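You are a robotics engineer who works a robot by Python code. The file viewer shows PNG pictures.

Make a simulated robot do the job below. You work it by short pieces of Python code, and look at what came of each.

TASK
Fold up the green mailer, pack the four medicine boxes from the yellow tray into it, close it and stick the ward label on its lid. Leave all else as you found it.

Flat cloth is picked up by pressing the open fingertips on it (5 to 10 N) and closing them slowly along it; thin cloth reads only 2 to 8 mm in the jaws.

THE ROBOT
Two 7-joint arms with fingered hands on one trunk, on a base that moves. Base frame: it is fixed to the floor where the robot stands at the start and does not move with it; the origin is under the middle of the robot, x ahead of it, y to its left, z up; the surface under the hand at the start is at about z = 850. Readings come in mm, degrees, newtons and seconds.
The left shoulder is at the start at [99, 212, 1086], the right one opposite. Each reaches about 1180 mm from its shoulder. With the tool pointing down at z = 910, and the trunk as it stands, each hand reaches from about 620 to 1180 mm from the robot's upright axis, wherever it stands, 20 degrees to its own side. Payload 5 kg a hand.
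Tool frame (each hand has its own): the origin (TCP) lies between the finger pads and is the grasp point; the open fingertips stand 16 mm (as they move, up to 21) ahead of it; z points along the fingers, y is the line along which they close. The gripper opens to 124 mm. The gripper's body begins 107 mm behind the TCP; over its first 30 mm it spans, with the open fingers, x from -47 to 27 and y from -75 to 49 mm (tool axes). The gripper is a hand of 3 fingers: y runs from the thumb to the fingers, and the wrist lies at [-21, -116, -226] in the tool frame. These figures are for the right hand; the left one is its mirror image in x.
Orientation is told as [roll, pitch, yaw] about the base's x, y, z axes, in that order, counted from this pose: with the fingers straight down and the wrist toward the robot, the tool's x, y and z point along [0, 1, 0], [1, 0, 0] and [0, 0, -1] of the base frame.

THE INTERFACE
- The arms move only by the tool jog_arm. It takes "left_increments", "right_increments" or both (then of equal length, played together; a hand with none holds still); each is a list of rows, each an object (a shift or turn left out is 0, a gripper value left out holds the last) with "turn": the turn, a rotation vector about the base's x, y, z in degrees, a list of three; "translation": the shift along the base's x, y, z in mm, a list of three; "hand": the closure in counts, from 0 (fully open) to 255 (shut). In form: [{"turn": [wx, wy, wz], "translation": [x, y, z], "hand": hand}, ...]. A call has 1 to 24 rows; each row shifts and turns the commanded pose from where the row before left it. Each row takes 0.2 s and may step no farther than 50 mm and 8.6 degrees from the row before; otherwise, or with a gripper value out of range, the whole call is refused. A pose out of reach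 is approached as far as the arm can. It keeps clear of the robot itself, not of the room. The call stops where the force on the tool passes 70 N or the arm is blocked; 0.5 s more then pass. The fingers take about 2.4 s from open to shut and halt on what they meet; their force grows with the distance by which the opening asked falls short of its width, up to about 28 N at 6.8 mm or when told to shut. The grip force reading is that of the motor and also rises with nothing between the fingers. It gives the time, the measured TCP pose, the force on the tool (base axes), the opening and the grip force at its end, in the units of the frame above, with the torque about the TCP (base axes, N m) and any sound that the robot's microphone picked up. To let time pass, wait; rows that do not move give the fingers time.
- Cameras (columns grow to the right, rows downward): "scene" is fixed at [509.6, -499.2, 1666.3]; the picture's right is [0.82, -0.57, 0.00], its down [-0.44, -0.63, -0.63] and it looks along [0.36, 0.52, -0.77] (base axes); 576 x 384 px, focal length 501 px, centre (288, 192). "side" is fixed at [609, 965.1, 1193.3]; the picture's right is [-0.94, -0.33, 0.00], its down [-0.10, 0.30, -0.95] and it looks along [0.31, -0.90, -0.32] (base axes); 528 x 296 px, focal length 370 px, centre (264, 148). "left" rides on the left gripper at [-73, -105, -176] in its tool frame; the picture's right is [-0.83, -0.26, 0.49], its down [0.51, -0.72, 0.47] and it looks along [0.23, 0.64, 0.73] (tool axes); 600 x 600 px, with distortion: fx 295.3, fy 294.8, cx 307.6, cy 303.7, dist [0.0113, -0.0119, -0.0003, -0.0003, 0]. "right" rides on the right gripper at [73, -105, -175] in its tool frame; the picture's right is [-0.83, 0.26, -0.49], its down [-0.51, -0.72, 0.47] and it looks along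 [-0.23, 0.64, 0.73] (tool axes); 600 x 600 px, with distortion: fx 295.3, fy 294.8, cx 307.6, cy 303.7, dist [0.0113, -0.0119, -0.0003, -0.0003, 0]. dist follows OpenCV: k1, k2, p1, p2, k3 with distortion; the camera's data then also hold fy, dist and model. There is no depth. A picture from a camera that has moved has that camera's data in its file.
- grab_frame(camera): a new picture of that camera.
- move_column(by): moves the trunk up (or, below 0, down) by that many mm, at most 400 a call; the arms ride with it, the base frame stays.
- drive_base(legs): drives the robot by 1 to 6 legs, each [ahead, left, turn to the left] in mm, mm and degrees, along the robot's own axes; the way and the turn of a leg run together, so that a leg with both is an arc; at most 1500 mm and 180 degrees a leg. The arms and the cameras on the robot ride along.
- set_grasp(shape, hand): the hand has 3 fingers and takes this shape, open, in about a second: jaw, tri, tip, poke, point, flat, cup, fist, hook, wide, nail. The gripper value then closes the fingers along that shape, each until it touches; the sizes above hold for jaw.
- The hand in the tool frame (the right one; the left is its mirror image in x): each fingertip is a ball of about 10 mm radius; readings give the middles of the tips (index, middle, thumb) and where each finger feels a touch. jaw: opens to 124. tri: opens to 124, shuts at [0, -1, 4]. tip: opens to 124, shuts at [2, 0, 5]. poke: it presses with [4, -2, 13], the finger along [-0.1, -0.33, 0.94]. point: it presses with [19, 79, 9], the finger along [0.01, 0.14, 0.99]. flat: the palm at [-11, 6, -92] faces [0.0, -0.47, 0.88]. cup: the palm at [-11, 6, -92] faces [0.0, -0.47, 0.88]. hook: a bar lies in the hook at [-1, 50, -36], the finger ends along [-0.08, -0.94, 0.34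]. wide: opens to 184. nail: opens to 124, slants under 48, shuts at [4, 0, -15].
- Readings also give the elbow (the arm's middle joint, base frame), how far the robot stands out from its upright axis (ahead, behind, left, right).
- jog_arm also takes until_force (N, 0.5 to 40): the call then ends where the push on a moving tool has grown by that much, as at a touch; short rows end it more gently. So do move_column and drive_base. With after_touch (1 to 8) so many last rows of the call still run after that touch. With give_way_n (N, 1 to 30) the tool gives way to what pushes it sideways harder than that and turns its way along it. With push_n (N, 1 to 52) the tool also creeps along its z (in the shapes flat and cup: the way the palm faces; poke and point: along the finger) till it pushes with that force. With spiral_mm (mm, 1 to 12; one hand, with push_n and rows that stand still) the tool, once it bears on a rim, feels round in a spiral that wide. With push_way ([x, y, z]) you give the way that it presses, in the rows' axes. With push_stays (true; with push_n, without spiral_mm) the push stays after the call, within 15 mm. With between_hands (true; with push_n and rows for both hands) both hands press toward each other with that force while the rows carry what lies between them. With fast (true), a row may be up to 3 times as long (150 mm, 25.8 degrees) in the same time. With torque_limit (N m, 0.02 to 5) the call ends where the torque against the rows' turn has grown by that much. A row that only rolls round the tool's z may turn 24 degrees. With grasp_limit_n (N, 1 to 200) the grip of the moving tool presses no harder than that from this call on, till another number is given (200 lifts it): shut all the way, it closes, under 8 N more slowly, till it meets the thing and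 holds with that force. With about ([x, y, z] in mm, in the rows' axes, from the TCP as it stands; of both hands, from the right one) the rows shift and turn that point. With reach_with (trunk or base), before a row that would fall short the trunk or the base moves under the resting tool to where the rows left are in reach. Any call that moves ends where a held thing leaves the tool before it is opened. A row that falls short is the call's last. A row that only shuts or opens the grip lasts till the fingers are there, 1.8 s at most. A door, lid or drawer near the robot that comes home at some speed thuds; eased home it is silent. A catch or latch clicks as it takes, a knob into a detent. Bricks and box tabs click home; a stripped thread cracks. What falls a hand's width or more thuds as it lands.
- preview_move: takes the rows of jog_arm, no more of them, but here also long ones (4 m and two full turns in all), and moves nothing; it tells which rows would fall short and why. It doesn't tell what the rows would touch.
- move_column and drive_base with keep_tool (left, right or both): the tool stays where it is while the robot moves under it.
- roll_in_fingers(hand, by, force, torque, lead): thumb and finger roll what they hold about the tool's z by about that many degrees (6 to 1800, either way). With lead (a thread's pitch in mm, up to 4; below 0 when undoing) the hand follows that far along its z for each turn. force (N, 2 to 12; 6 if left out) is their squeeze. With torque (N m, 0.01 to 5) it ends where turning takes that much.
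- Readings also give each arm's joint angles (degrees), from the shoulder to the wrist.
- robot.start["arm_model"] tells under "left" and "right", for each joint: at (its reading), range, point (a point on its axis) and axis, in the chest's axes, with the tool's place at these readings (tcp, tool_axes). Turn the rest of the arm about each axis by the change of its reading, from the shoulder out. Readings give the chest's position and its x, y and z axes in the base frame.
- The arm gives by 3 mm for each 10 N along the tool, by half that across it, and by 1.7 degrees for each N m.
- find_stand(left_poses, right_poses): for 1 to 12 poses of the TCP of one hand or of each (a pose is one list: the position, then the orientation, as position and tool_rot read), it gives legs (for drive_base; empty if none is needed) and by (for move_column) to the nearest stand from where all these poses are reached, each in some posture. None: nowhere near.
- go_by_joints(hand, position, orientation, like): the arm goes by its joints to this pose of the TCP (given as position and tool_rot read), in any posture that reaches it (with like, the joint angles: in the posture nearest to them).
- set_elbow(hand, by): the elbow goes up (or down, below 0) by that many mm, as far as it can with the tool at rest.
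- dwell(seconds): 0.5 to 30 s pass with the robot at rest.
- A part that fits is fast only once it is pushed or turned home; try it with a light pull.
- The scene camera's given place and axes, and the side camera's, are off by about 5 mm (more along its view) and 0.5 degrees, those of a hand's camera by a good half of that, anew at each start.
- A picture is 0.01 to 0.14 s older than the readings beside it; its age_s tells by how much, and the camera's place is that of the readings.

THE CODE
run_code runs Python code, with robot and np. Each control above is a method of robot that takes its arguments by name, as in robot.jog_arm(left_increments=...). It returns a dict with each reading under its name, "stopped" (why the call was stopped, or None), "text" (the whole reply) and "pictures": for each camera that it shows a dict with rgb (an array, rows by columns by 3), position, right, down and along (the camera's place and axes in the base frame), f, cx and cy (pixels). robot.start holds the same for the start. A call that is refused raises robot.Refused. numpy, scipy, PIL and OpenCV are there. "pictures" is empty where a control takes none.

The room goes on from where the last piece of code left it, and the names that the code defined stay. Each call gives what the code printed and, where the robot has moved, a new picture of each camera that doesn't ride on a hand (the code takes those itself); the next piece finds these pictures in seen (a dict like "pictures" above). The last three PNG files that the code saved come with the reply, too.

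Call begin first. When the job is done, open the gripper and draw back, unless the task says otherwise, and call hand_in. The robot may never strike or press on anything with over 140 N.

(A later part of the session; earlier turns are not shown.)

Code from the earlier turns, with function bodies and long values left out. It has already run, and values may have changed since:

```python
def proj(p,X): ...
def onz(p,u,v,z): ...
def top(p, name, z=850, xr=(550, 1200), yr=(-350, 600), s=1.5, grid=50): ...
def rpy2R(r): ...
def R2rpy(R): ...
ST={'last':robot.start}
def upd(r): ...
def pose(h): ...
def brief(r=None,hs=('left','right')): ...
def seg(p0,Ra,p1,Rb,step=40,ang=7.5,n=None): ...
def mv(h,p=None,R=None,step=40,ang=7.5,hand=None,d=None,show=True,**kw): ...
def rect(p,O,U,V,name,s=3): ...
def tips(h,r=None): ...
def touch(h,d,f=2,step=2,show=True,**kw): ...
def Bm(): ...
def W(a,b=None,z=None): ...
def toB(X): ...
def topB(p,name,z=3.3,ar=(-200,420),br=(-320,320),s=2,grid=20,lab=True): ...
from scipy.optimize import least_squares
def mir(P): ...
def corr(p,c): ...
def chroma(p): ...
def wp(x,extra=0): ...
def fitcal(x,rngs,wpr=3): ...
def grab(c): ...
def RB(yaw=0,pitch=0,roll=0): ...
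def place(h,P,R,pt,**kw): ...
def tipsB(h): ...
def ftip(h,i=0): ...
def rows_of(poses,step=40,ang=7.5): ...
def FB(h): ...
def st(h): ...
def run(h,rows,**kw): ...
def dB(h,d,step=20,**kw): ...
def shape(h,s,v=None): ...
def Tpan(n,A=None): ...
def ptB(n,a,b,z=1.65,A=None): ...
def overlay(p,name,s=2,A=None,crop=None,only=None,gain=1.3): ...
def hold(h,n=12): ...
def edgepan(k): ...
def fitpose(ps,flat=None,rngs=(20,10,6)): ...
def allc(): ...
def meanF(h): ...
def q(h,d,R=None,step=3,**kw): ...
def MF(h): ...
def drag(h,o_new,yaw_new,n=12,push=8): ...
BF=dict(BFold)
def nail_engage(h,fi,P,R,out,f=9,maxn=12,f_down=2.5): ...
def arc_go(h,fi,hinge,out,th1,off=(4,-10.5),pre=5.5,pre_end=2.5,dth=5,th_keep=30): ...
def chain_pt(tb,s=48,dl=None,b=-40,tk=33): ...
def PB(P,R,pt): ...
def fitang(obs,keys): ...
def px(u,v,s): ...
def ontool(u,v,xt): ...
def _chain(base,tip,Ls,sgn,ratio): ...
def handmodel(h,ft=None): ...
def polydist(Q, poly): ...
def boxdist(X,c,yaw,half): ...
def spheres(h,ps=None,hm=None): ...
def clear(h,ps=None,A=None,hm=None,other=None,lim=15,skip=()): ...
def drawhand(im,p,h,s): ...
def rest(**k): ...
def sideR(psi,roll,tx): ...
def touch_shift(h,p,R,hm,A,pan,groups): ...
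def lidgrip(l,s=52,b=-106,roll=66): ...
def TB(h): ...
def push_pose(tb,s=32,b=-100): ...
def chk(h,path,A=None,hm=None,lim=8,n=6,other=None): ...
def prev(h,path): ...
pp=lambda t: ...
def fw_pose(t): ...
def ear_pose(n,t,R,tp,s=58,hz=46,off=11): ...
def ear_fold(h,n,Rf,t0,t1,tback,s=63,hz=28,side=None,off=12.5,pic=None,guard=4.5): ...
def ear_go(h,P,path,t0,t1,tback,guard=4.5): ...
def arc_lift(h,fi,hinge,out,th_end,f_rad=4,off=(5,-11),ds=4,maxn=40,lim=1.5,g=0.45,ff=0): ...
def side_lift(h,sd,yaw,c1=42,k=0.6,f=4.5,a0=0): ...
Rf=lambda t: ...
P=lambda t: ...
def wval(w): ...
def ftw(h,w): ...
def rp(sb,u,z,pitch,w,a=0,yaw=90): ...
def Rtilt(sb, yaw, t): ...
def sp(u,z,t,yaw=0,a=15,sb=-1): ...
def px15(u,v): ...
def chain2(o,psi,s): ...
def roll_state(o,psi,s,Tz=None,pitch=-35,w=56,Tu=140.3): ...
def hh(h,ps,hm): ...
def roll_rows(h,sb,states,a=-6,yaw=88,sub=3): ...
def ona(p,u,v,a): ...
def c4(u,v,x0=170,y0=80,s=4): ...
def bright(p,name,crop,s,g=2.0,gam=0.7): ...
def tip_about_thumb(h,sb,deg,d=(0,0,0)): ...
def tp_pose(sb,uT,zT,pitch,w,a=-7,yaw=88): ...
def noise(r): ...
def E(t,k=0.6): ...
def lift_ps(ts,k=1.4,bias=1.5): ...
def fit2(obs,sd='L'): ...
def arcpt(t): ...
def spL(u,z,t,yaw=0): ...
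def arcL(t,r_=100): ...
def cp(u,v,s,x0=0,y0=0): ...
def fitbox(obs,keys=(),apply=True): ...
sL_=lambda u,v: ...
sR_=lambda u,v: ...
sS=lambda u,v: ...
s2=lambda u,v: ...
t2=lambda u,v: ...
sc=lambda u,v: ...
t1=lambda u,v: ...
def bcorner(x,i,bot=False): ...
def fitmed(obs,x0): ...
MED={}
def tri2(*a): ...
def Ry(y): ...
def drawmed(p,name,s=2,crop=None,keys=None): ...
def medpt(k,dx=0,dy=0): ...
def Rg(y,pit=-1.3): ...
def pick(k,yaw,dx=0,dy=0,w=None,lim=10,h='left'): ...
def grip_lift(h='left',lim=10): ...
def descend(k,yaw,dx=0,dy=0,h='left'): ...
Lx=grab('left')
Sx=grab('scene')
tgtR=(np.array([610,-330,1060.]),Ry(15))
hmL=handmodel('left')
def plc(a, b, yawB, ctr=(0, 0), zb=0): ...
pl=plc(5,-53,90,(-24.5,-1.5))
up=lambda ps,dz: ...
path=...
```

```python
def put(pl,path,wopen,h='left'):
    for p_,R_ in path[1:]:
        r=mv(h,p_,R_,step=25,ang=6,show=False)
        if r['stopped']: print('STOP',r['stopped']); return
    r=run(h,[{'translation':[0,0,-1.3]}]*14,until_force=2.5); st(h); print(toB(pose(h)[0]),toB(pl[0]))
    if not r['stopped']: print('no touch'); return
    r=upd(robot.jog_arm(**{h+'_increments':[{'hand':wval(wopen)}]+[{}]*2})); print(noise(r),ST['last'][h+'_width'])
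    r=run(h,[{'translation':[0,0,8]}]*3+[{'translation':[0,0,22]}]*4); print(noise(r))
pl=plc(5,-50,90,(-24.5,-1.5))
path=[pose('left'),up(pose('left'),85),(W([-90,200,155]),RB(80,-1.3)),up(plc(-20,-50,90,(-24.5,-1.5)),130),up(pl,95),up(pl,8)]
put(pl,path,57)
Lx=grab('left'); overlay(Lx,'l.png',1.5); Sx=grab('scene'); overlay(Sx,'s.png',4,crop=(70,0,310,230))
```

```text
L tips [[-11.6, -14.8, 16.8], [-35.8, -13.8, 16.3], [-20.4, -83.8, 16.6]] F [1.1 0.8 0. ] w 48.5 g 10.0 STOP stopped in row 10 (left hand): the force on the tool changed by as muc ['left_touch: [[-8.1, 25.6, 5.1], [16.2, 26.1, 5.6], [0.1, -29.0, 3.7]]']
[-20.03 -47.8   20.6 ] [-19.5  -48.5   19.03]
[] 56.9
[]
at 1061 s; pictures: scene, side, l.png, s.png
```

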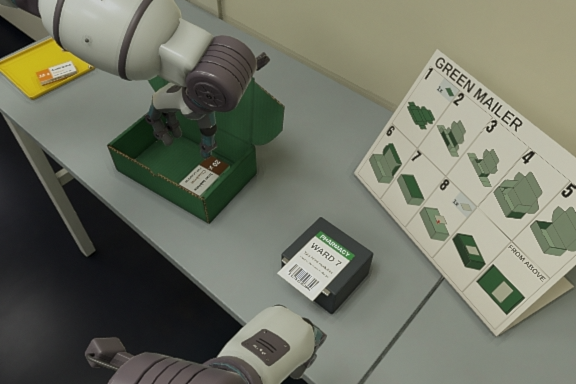

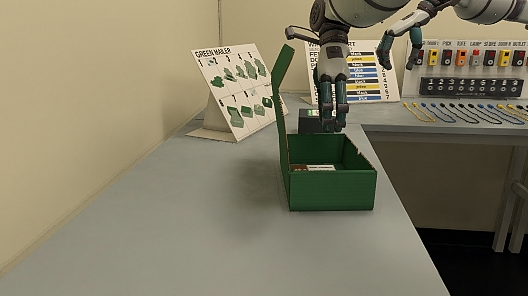

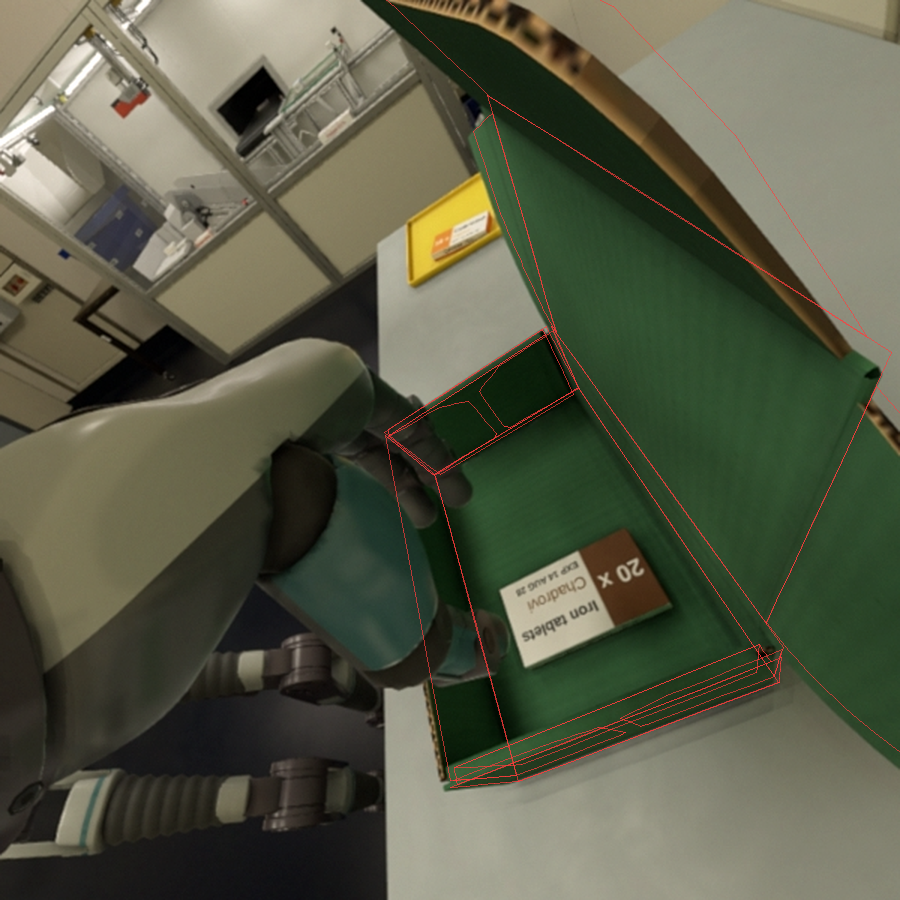

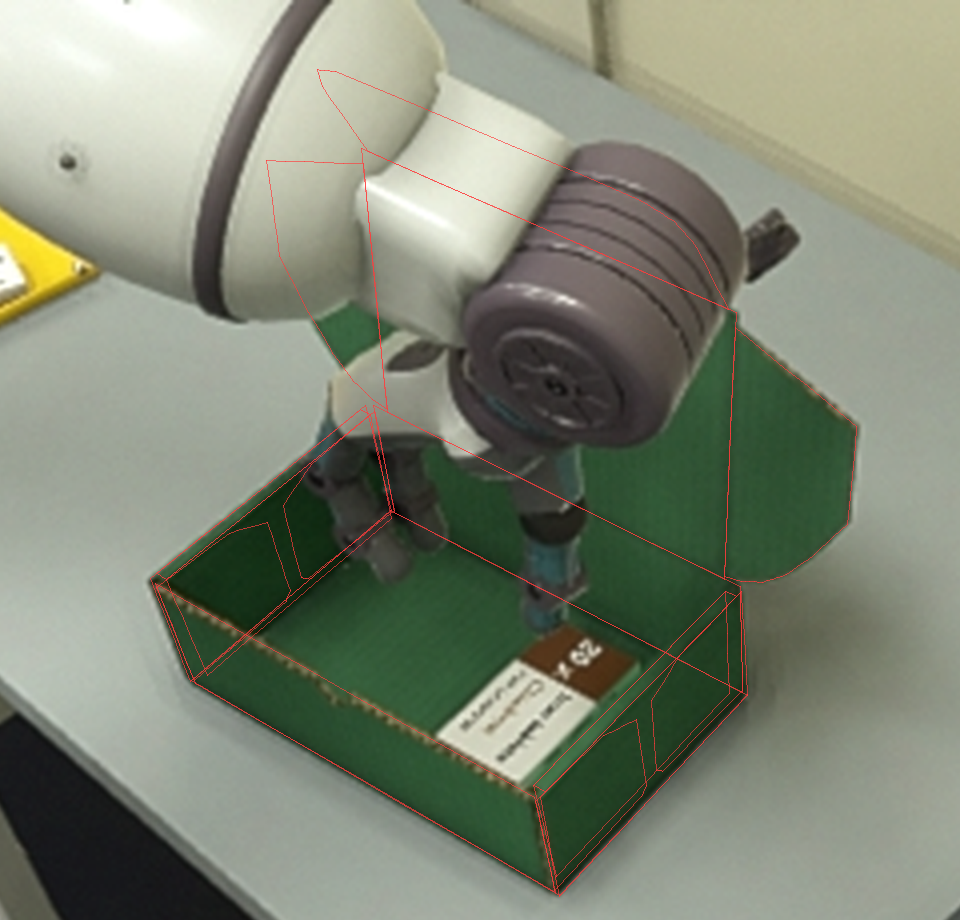

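```python
g=medpt('purple',28,0)
path=[pose('left'),(pose('left')[0]+Bm()@[-55,0,15],pose('left')[1]),(W([-90,200,160]),RB(60,-1.3)),(np.array([g[0],g[1],960.]),Rg(47.9))]
chk('left',path); prev('left',path)
for p_,R_ in path[1:]: mv('left',p_,R_,show=False)
shape('left','jaw',wval(76))
mv('left',np.array([g[0],g[1],905.]),Rg(47.9),step=20,show=False); print(ST['last']['left_elbow'])
Lx=grab('left'); drawmed(Lx,'l.png',3,crop=(180,180,540,560),keys=('purple','green','orange'))
```

```text
every row is in reach
[243.3, 695.1, 1260.2]
at 1070 s; pictures: scene, side, l.png
```

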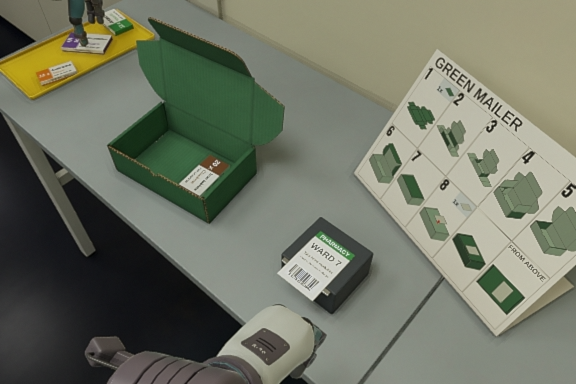

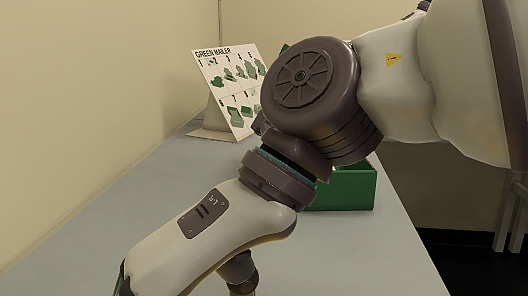

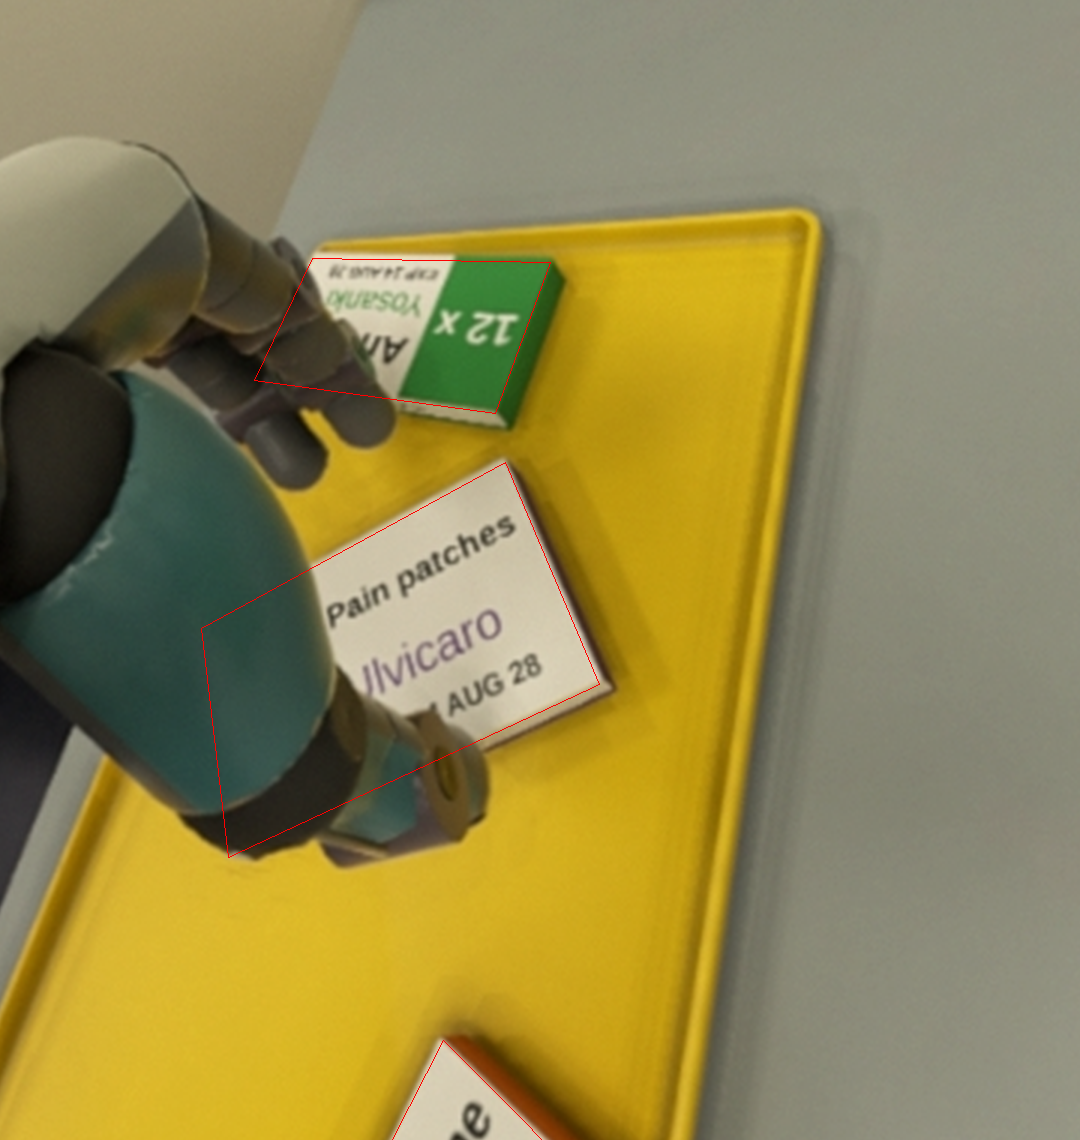

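```python
descend('purple',47.9,dx=28)
grip_lift()
Lx=grab('left'); drawmed(Lx,'l.png',2,crop=(180,180,540,560),keys=('green','orange'))
hmL=handmodel('left')
pl=plc(11,43,-90,(28,0))
path=[pose('left'),up(pose('left'),85),(W([-20,330,155]),RB(-40,-1.3)),up(plc(-25,150,-88,(28,0)),130),up(plc(-15,43,-90,(28,0)),115),up(plc(0,43,-90,(28,0)),50),up(pl,25),up(pl,8)]
chk('left',path,hm=hmL); prev('left',path); print(clear('left',pl,None,handmodel('left',ftw('left',76)),lim=10))
```

```text
down [867.25 866.87 865.39] None [0.4, 0.3, 0.6] True
shut w 64.3 g 10.6 [867.22 867.16 865.91] [[-8.8, 34.3, 5.0], [16.5, 33.8, 4.7], [-1.9, -36.2, 4.7]] [0.0, 0.4, 0.7]
up w 64.1 g 9.9 [[-9.3, 34.2, 5.1], [15.9, 34.1, 3.6], [-0.1, -34.4, 3.6]] []
   [-17.  43.  27.] {('th3', 'base'): 8.0}
every row is in reach
{('mid3', 'base'): 2.0, ('idx3', 'base'): 3.0, ('th3', 'base'): 1.0, ('th1', 'sL'): 8.0, ('th3', 'iL'): 8.0, ('th2', 'iL'): 7.0, ('th1', 'iL'): 8.0, ('mid3', 'table'): 6.0, ('idx3', 'table'): 6.0, ('th3', 'table'): 4.0}
at 1078 s; pictures: scene, side, l.png
```

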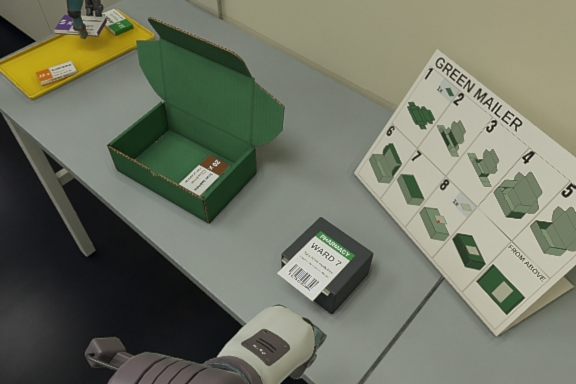

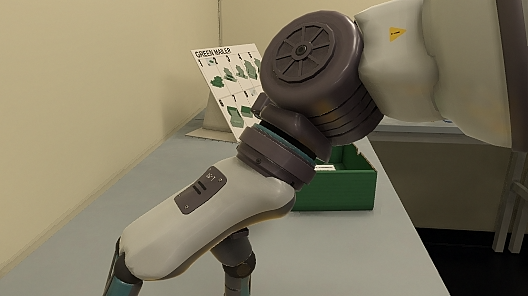

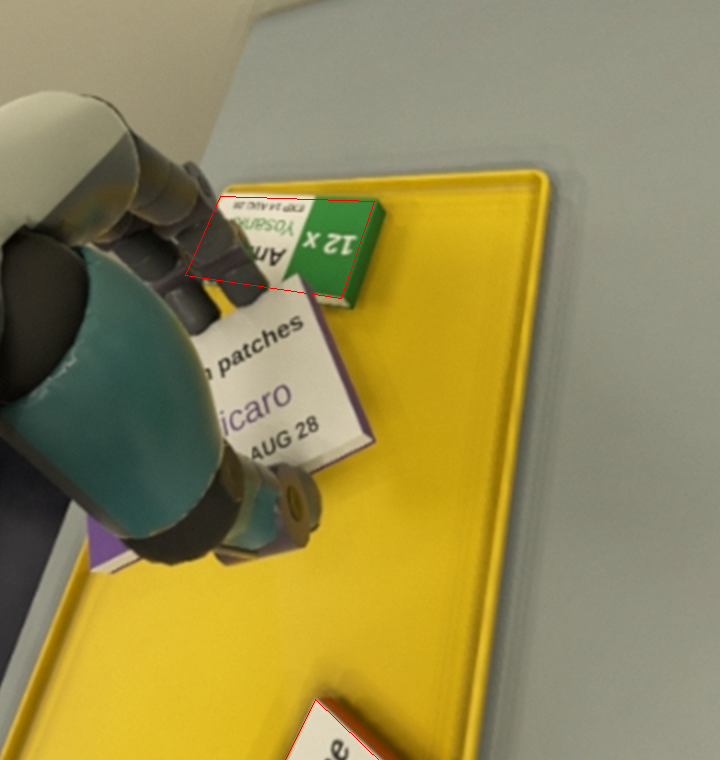

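```python
put(pl,path,74)
Lx=grab('left'); overlay(Lx,'l.png',1.5); Sx=grab('scene'); overlay(Sx,'s.png',4,crop=(70,0,310,230))
```

```text
L tips [[-27.2, 3.6, 16.7], [-1.7, 2.9, 16.3], [-18.2, 88.6, 14.7]] F [-0.2  0.3  0.2] w 63.4 g 10.2 STOP stopped in row 7 (left hand): the force on the tool changed by as much ['left_touch: [[-9.4, 33.4, 4.7], [15.9, 34.0, 5.2], [-0.3, -36.1, 4.2]]']
[-18.02  44.18  20.4 ] [-17.  43.  19.]
[] 73.6
[]
at 1094 s; pictures: scene, side, l.png, s.png
```

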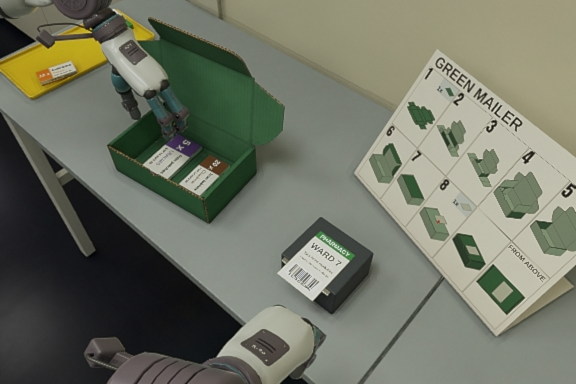

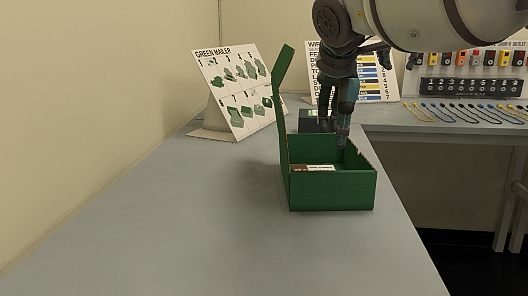

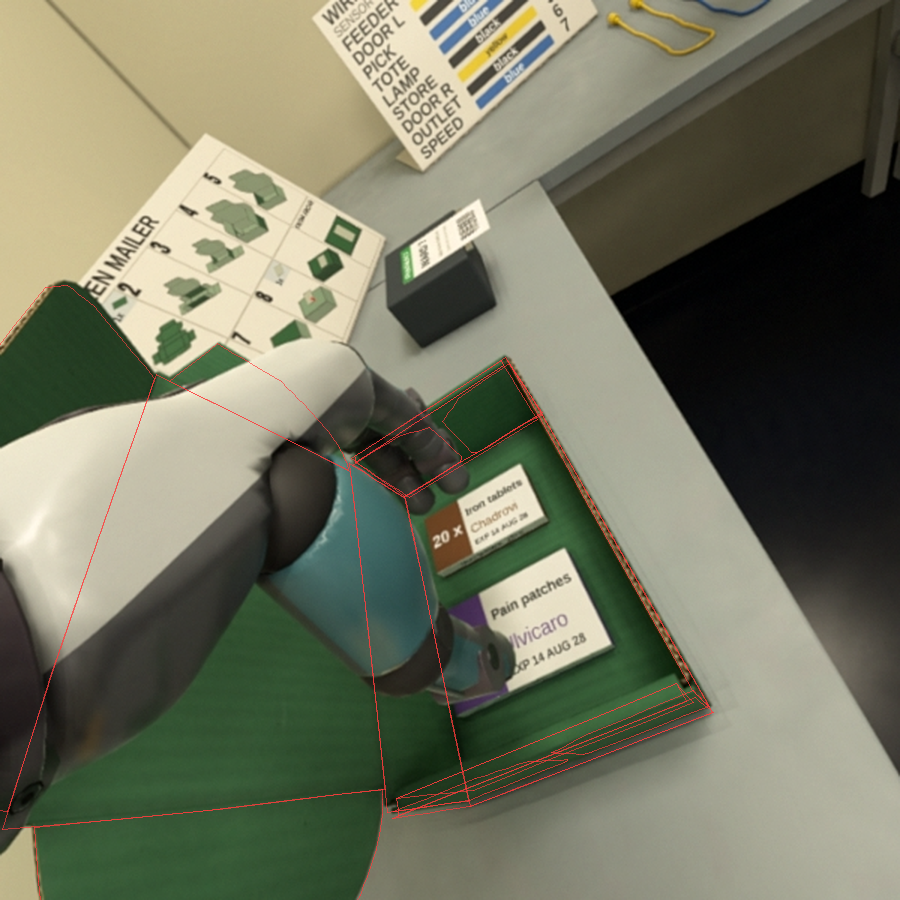

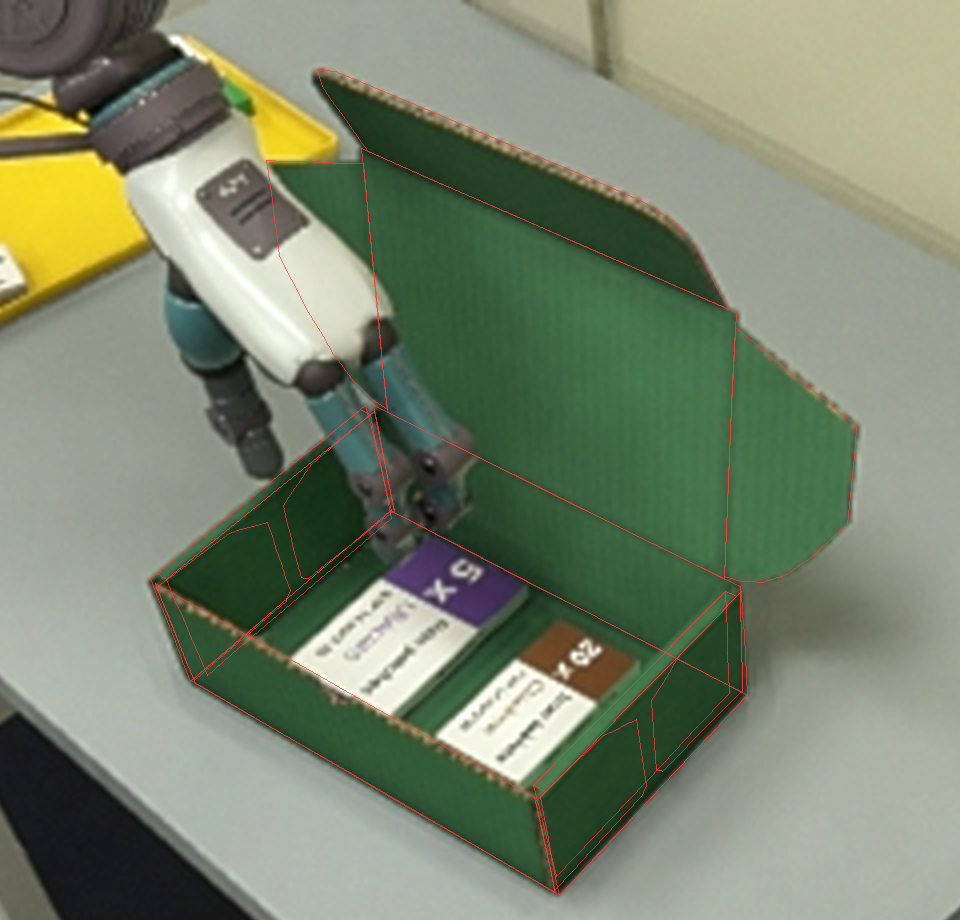

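```python
def slide(k,yaw,d,N=3,h='left'):
    g=medpt(k); zt=MED[k][5]
    mv(h,np.array([g[0],g[1],zt+30]),Rg(yaw),step=20,show=False)
    r=run(h,[{'translation':[0,0,-1.5]}]*16,until_force=2.5); print(tips(h)[:,2],r['stopped'] is not None)
    n=int(np.linalg.norm(d)/2.5)
    rows=[{}]*3+[{'translation':[d[0]/n,d[1]/n,0]}]*n
    r=run(h,rows,push_n=N); print(ST['last'][h+'_ft_force'],tips(h)[:,2],noise(r))
    run(h,[{'translation':[0,0,5]}]*3+[{'translation':[0,0,15]}]*2)
    MED[k]=MED[k]+np.r_[d,0,0,0,0,0]
g=medpt('green')
path=[pose('left'),(pose('left')[0]+Bm()@[-15,30,25],pose('left')[1]),(W([-20,330,165]),RB(-40,-1.3)),(np.array([g[0],g[1],950.]),Rg(7.1))]
chk('left',path); prev('left',path)
for p_,R_ in path[1:]: mv('left',p_,R_,show=False,hand=wval(16))
print(ST['last']['left_elbow'])
slide('green',7.1,np.array([-38.,-24]))
Lx=grab('left'); drawmed(Lx,'l.png',2,crop=(140,140,560,560),keys=('green','orange')); Sx=grab('scene'); drawmed(Sx,'s.png',7,crop=(0,0,160,105),keys=('green','orange'))
```

```text
every row is in reach
[312.5, 661.8, 1225.1]
[878.81 880.47 879.7 ] True
[1.4, 0.8, 2.9] [879.44 880.26 879.4 ] []
at 1110 s; pictures: scene, side, l.png, s.png
```

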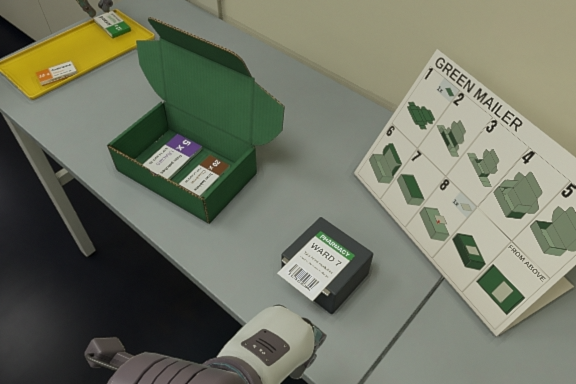

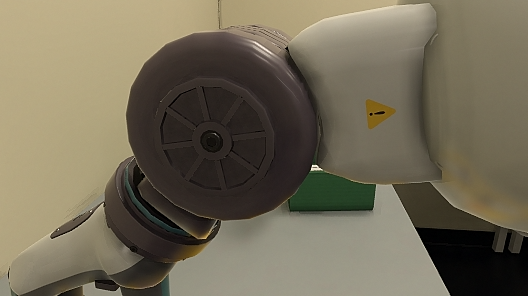

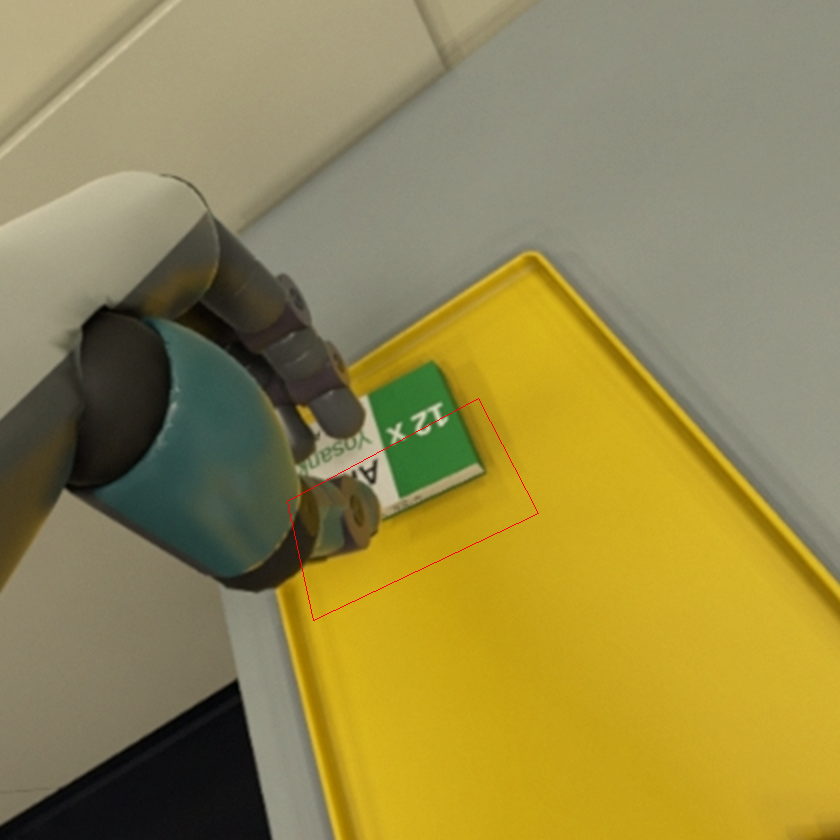

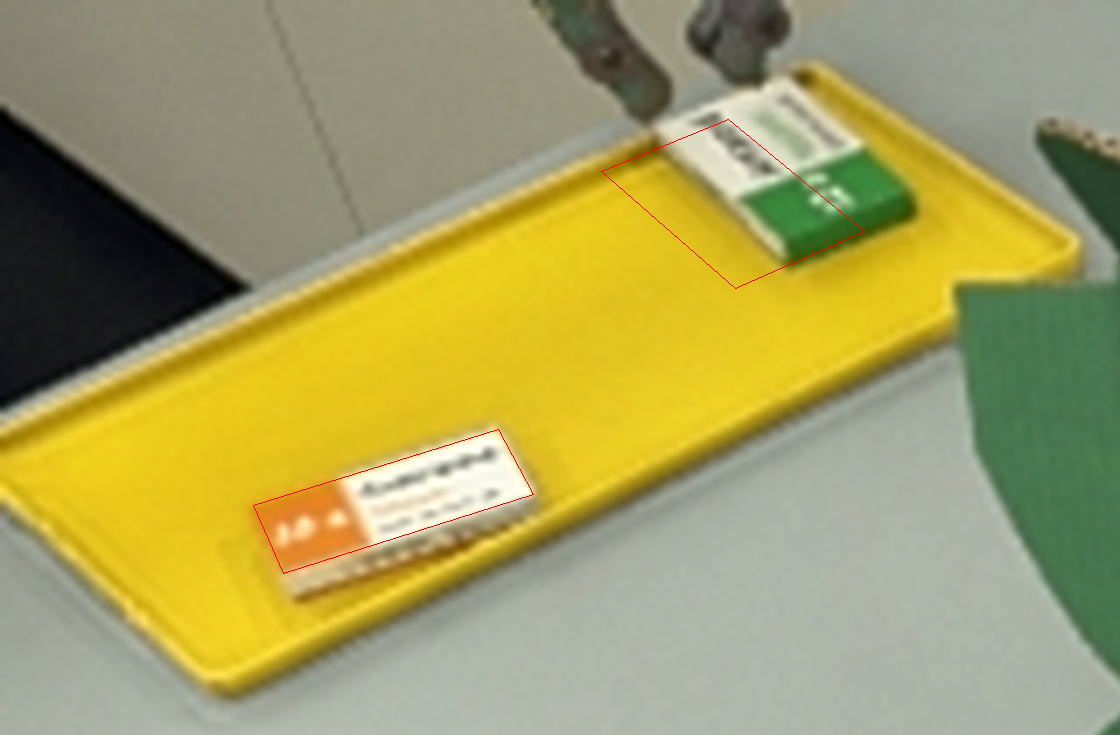

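```python
def refit(k,obs):
    x0=MED[k].copy()
    def f(v):
        x=x0.copy(); x[:3]=v; e=[]
        for (p,uv),i,bot in obs: e+=list(np.array(proj(p,bcorner(x,i,bot))).ravel()[:2]-uv)
        return e
    s=least_squares(f,x0[:3],loss='soft_l1'); MED[k][:3]=s.x; print(k,np.round(MED[k],1),np.round(s.fun,1))
l2=lambda u,v:(Lx,cp(u,v,2,140,140)); s7=lambda u,v:(Sx,cp(u,v,7))
refit('green',[(l2(432,362),3,0),(l2(480,463),0,0),(s7(783,243),0,0),(s7(652,127),1,0),(s7(783,77),2,0),(s7(908,187),3,0)])
print([bcorner(MED['green'],i)[:2].round().tolist() for i in range(4)])
print('far rim outer',onz(Lx,*l2(530,250)[1],862),onz(Lx,*l2(355,368)[1],862),'inner foot',onz(Lx,*l2(525,280)[1],855),onz(Lx,*l2(440,337)[1],855),onz(Sx,*s7(812,60)[1],862))
```

```text
green [834.2 804.6  96.7 105.9  56.6 867.5 854.6] [ 0.3  0.4 -0.5 -0.   0.5  0.3  0.4  0.5 -0.4  0.5  0.9  0.5]
[[812.0, 749.0], [800.0, 854.0], [856.0, 861.0], [868.0, 755.0]]
far rim outer [911.41 691.67 862.  ] [889.11 798.23 862.  ] inner foot [900.72 700.11 855.  ] [889.89 750.5  855.  ] [875.72 876.87 862.  ]
at 1110 s; pictures: none, as the robot has not moved
```

```python
g=medpt('green',-4,0); e=np.array([np.cos(np.radians(6.7)),np.sin(np.radians(6.7)),0])
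shape('left','jaw',wval(64)); ft=np.array(ST['last']['left_fingertips']); yf=(ft[0,1]+ft[1,1])/2; print(ft)
p_=np.r_[g,0]+e*(28.3+10.5-yf)
mv('left',p_+[0,0,895],Rg(6.7),step=15,show=False)
r=mv('left',p_+[0,0,874.5],Rg(6.7),step=3,show=False,until_force=2.5); print(tips('left'),r['stopped'])
if tips('left')[:2,2].mean()<873:
    r=run('left',[{'translation':list(map(float,-e*3))}]*11+[{}]*2,until_force=4); print(r['stopped'],tips('left'))
    run('left',[{'translation':list(map(float,e*2+[0,0,2]))}]+[{'translation':[0,0,10]}]*3)
    MED['green'][:2]-=e[:2]*29.5
Lx=grab('left'); drawmed(Lx,'l.png',2,crop=(140,140,560,560),keys=('green','orange')); Sx=grab('scene'); drawmed(Sx,'s.png',7,crop=(0,0,160,105),keys=('green','orange'))
```

```text
[[ -7.7  41.6   4.9]
 [ 14.8  41.8   4.2]
 [ -0.3 -43.2   3.9]]
[[876.31 798.57 871.92]
 [873.95 820.95 872.62]
 [791.22 796.32 870.85]] None
None [[842.8  795.1  872.23]
 [840.15 817.45 872.72]
 [757.42 792.82 870.95]]
at 1119 s; pictures: scene, side, l.png, s.png
```

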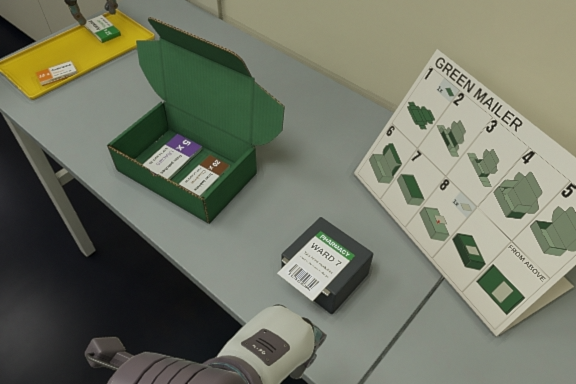

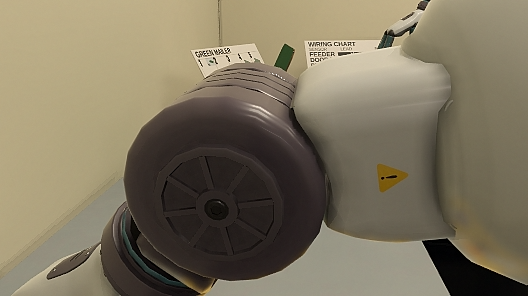

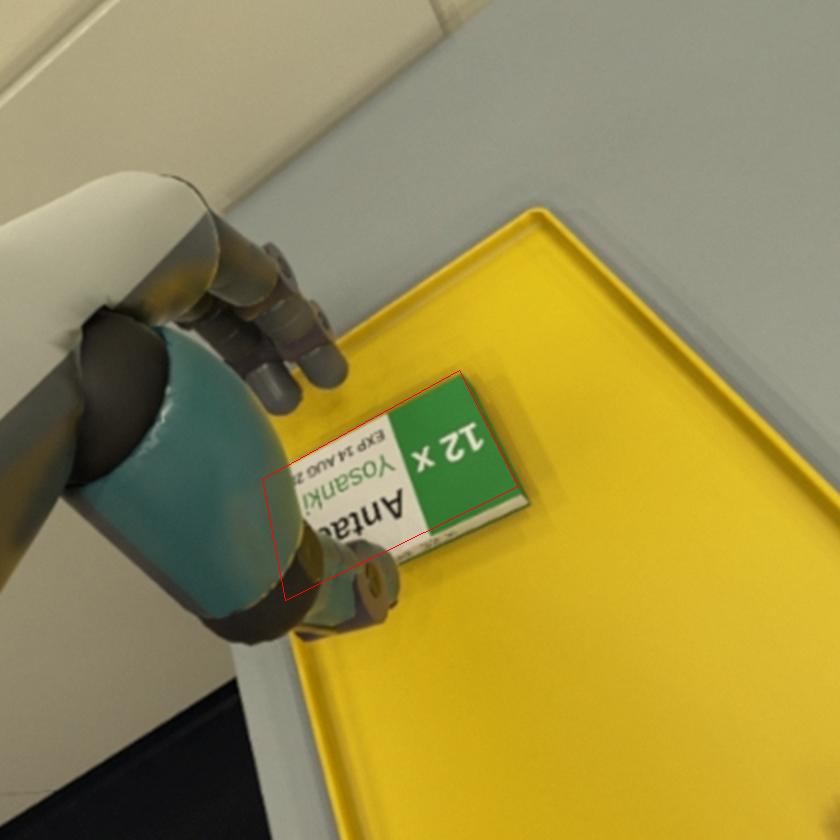

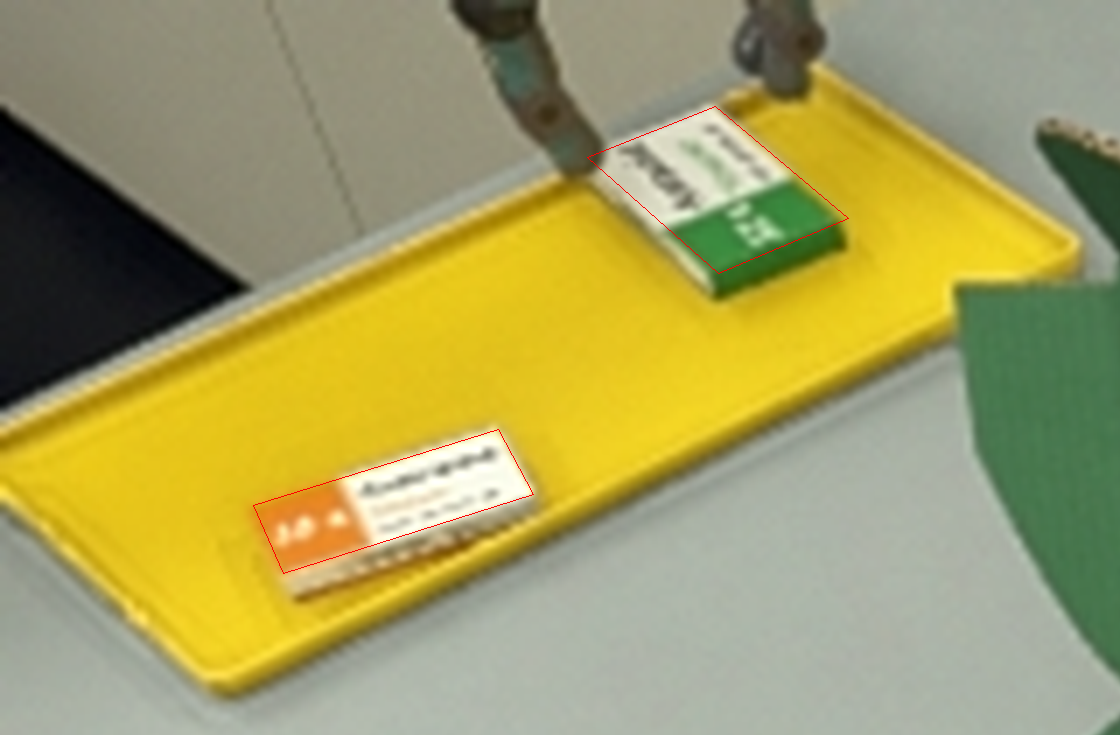

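```python
refit('green',[(l2(460,376),3,0),(l2(522,492),0,0),(s7(712,276),0,0),(s7(712,108),2,0),(s7(838,220),3,0)])
descend('green',MED['green'][2]-90,dx=22)
grip_lift()
Lx=grab('left'); drawmed(Lx,'l.png',2,crop=(140,140,560,560),keys=('orange',))
hmL=handmodel('left')
pl=plc(6,-49,90,(-22,-1),zb=15)
path=[pose('left'),(pose('left')[0]+[0,-120,40],Rg(15)),(W([-40,380,155]),RB(30,-1.3)),(W([-90,200,155]),RB(80,-1.3)),up(plc(-20,-49,90,(-22,-1),15),115),up(plc(-8,-49,90,(-22,-1),15),75),up(pl,30),up(pl,8)]
chk('left',path,hm=hmL); prev('left',path); print(clear('left',pl,None,handmodel('left',ftw('left',62)),lim=10))
```

```text
green [802.  801.1  97.2 105.9  56.6 867.5 854.6] [ 0.2 -0.3 -0.2  0.3  0.2  0.  -0.7  0.1  0.6  0.1]
down [866.69 867.23 865.87] [None, None, [-5.3, -49.0, 15.9]] [0.1, -0.2, 1.7] True
shut w 50.7 g 9.8 [866.44 866.71 866.68] [[-7.7, 26.6, 4.9], [15.6, 27.7, 4.8], [-1.0, -31.7, 5.9]] [0.4, -0.7, 1.9]
up w 50.6 g 9.9 [[-7.4, 26.6, 5.5], [15.4, 27.9, 4.7], [-0.9, -30.3, 4.6]] []
every row is in reach
{('th2', 'sR'): 7.0, ('th1', 'sR'): 9.0, ('th3', 'iR'): 7.0, ('th2', 'iR'): 6.0, ('th1', 'iR'): 9.0}
at 1127 s; pictures: scene, side, l.png
```

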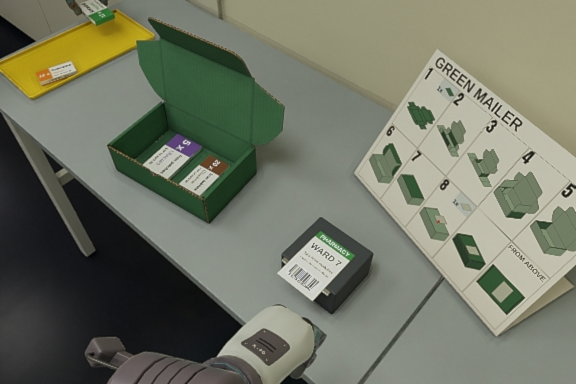

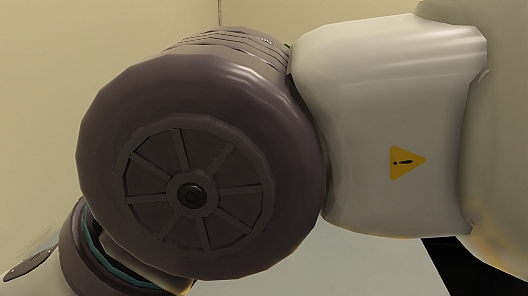

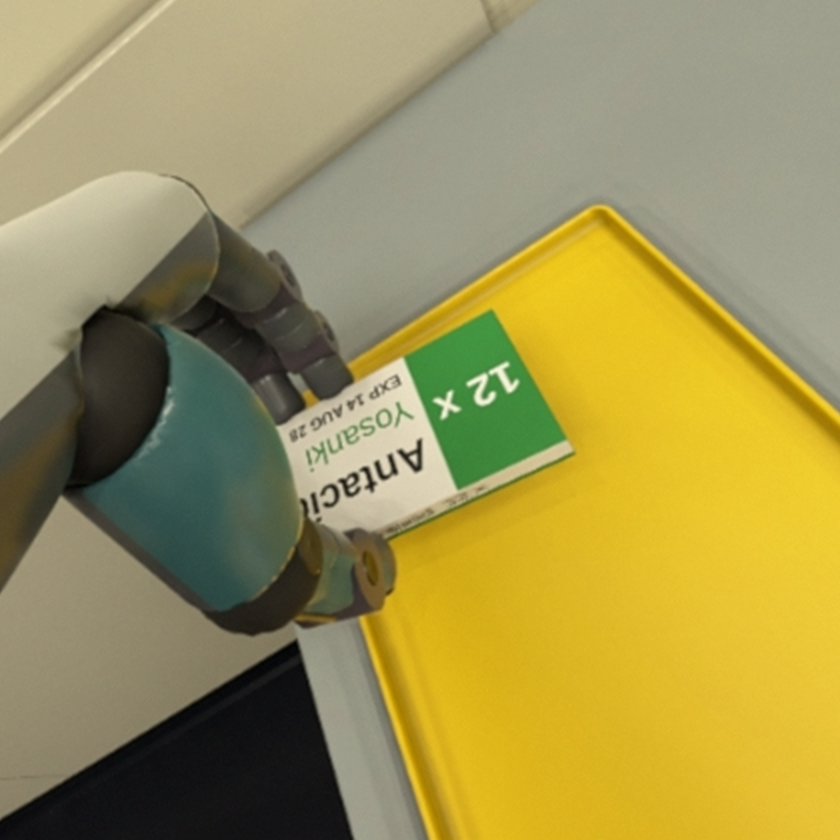

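```python
put(pl,path,60)
Lx=grab('left'); overlay(Lx,'l.png',1.5); Sx=grab('scene'); overlay(Sx,'s.png',4,crop=(70,0,310,230))
```

```text
L tips [[-7.7, -11.1, 29.4], [-31.7, -10.8, 28.7], [-15.4, -83.4, 28.7]] F [-0.4 -0.9  0.8] w 50.3 g 9.0 STOP stopped in row 9 (left hand): the force on the tool changed by as much ['left_touch: [[-8.2, 26.4, 5.3], [16.0, 28.3, 5.5], [-0.1, -29.3, 3.2]]']
[-15.74 -46.15  33.4 ] [-16.   -48.    34.02]
[] 60.3
[]
at 1147 s; pictures: scene, side, l.png, s.png
```

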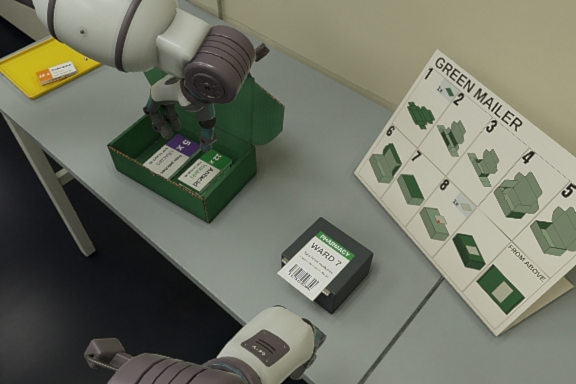

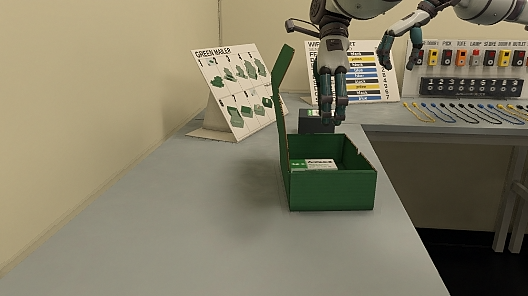

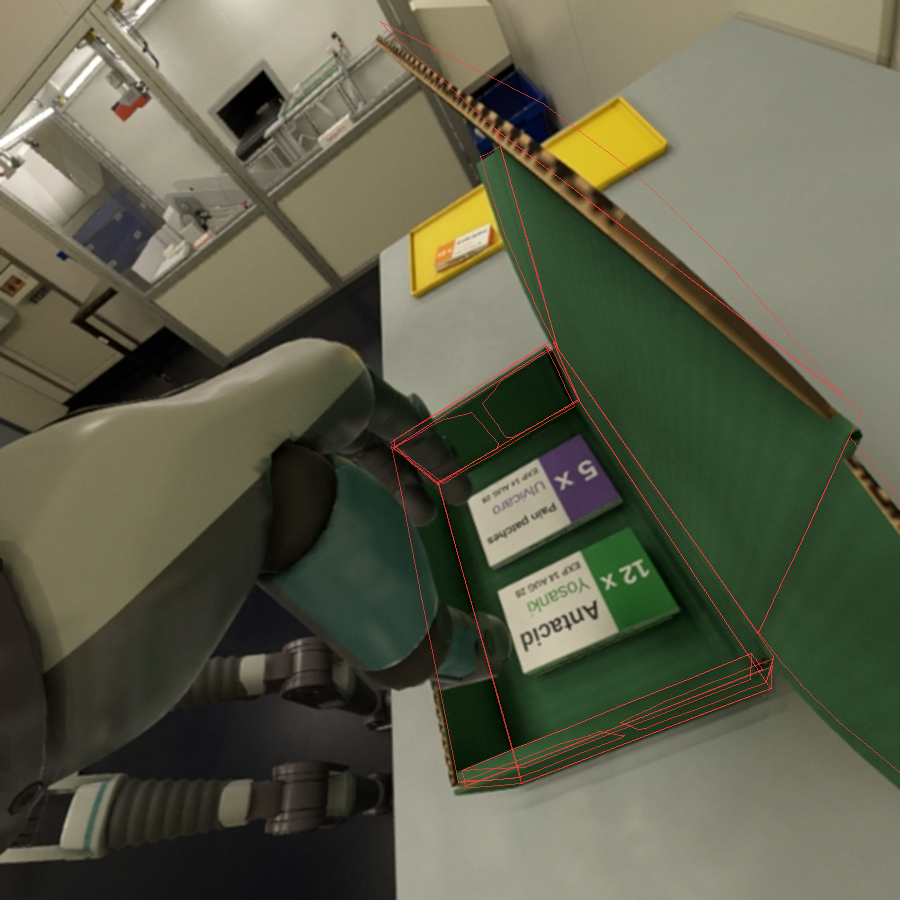

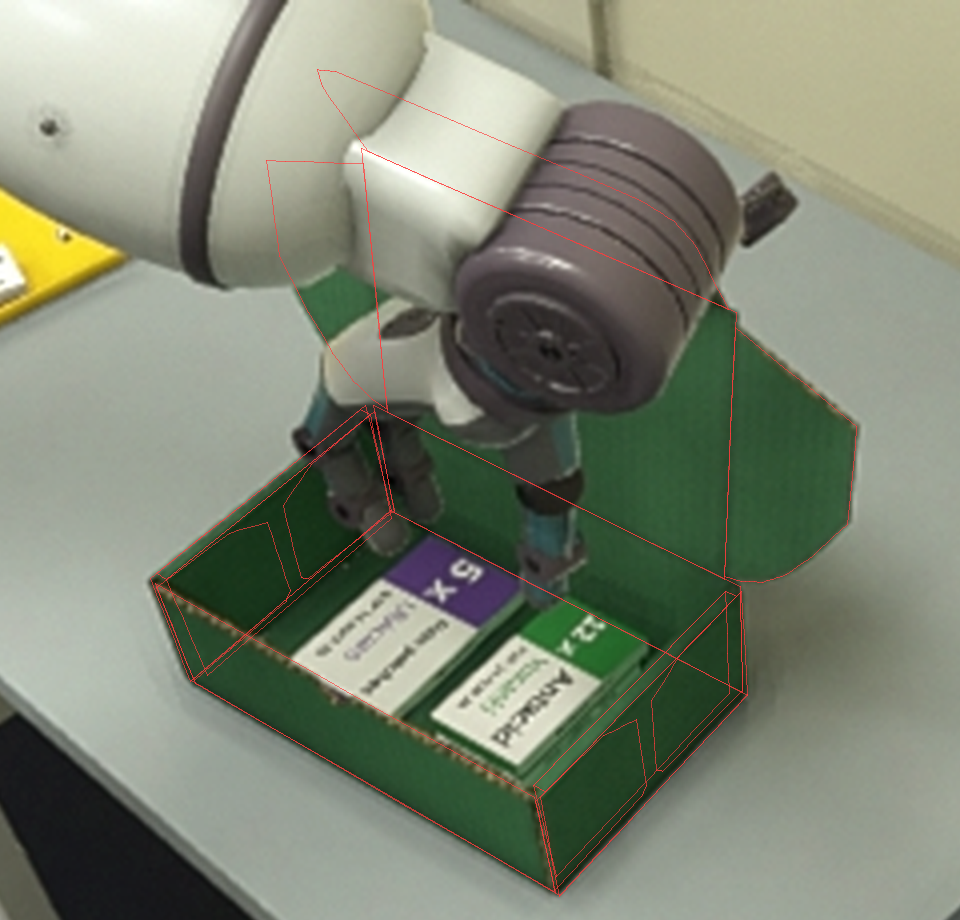

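```python
g=medpt('orange'); e=np.array([np.cos(np.radians(85.7)),np.sin(np.radians(85.7)),0])
path=[pose('left'),(pose('left')[0]+Bm()@[-55,0,10],pose('left')[1]),(W([-90,200,160]),RB(75,-1.3)),(np.array([g[0],g[1],950.]),Rg(85.7))]
chk('left',path); prev('left',path)
for p_,R_ in path[1:]: mv('left',p_,R_,show=False,hand=wval(52))
ft=np.array(ST['last']['left_fingertips']); print(ft)
p_=np.r_[g,0]+e*(-22.3-10.5-ft[2,1])
mv('left',p_+[0,0,895],Rg(85.7),step=15,show=False)
r=mv('left',p_+[0,0,876.5],Rg(85.7),step=3,show=False,until_force=2.5); print(tips('left'),r['stopped'])
if tips('left')[2,2]<875:
    r=run('left',[{'translation':list(map(float,e*3+[0,0,-0.3]))}]*10+[{}]*2,until_force=4); print(r['stopped'],tips('left'))
    run('left',[{'translation':list(map(float,-e*2+[0,0,2]))}]+[{'translation':[0,0,10]}]*3)
    MED['orange'][:2]+=e[:2]*28
Lx=grab('left'); drawmed(Lx,'l.png',2,crop=(140,140,560,560),keys=('orange',)); Sx=grab('scene'); drawmed(Sx,'s.png',7,crop=(0,0,160,105),keys=('orange',))
```

```text
every row is in reach
[[ -8.6  36.1   4.9]
 [ 14.9  35.4   5.5]
 [  0.2 -37.1   3. ]]
[[644.71 718.75 870.7 ]
 [621.22 719.79 870.17]
 [630.58 646.37 871.35]] None
None [[648.12 747.35 867.52]
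 [624.63 748.39 866.94]
 [633.98 674.97 868.15]]
at 1160 s; pictures: scene, side, l.png, s.png
```

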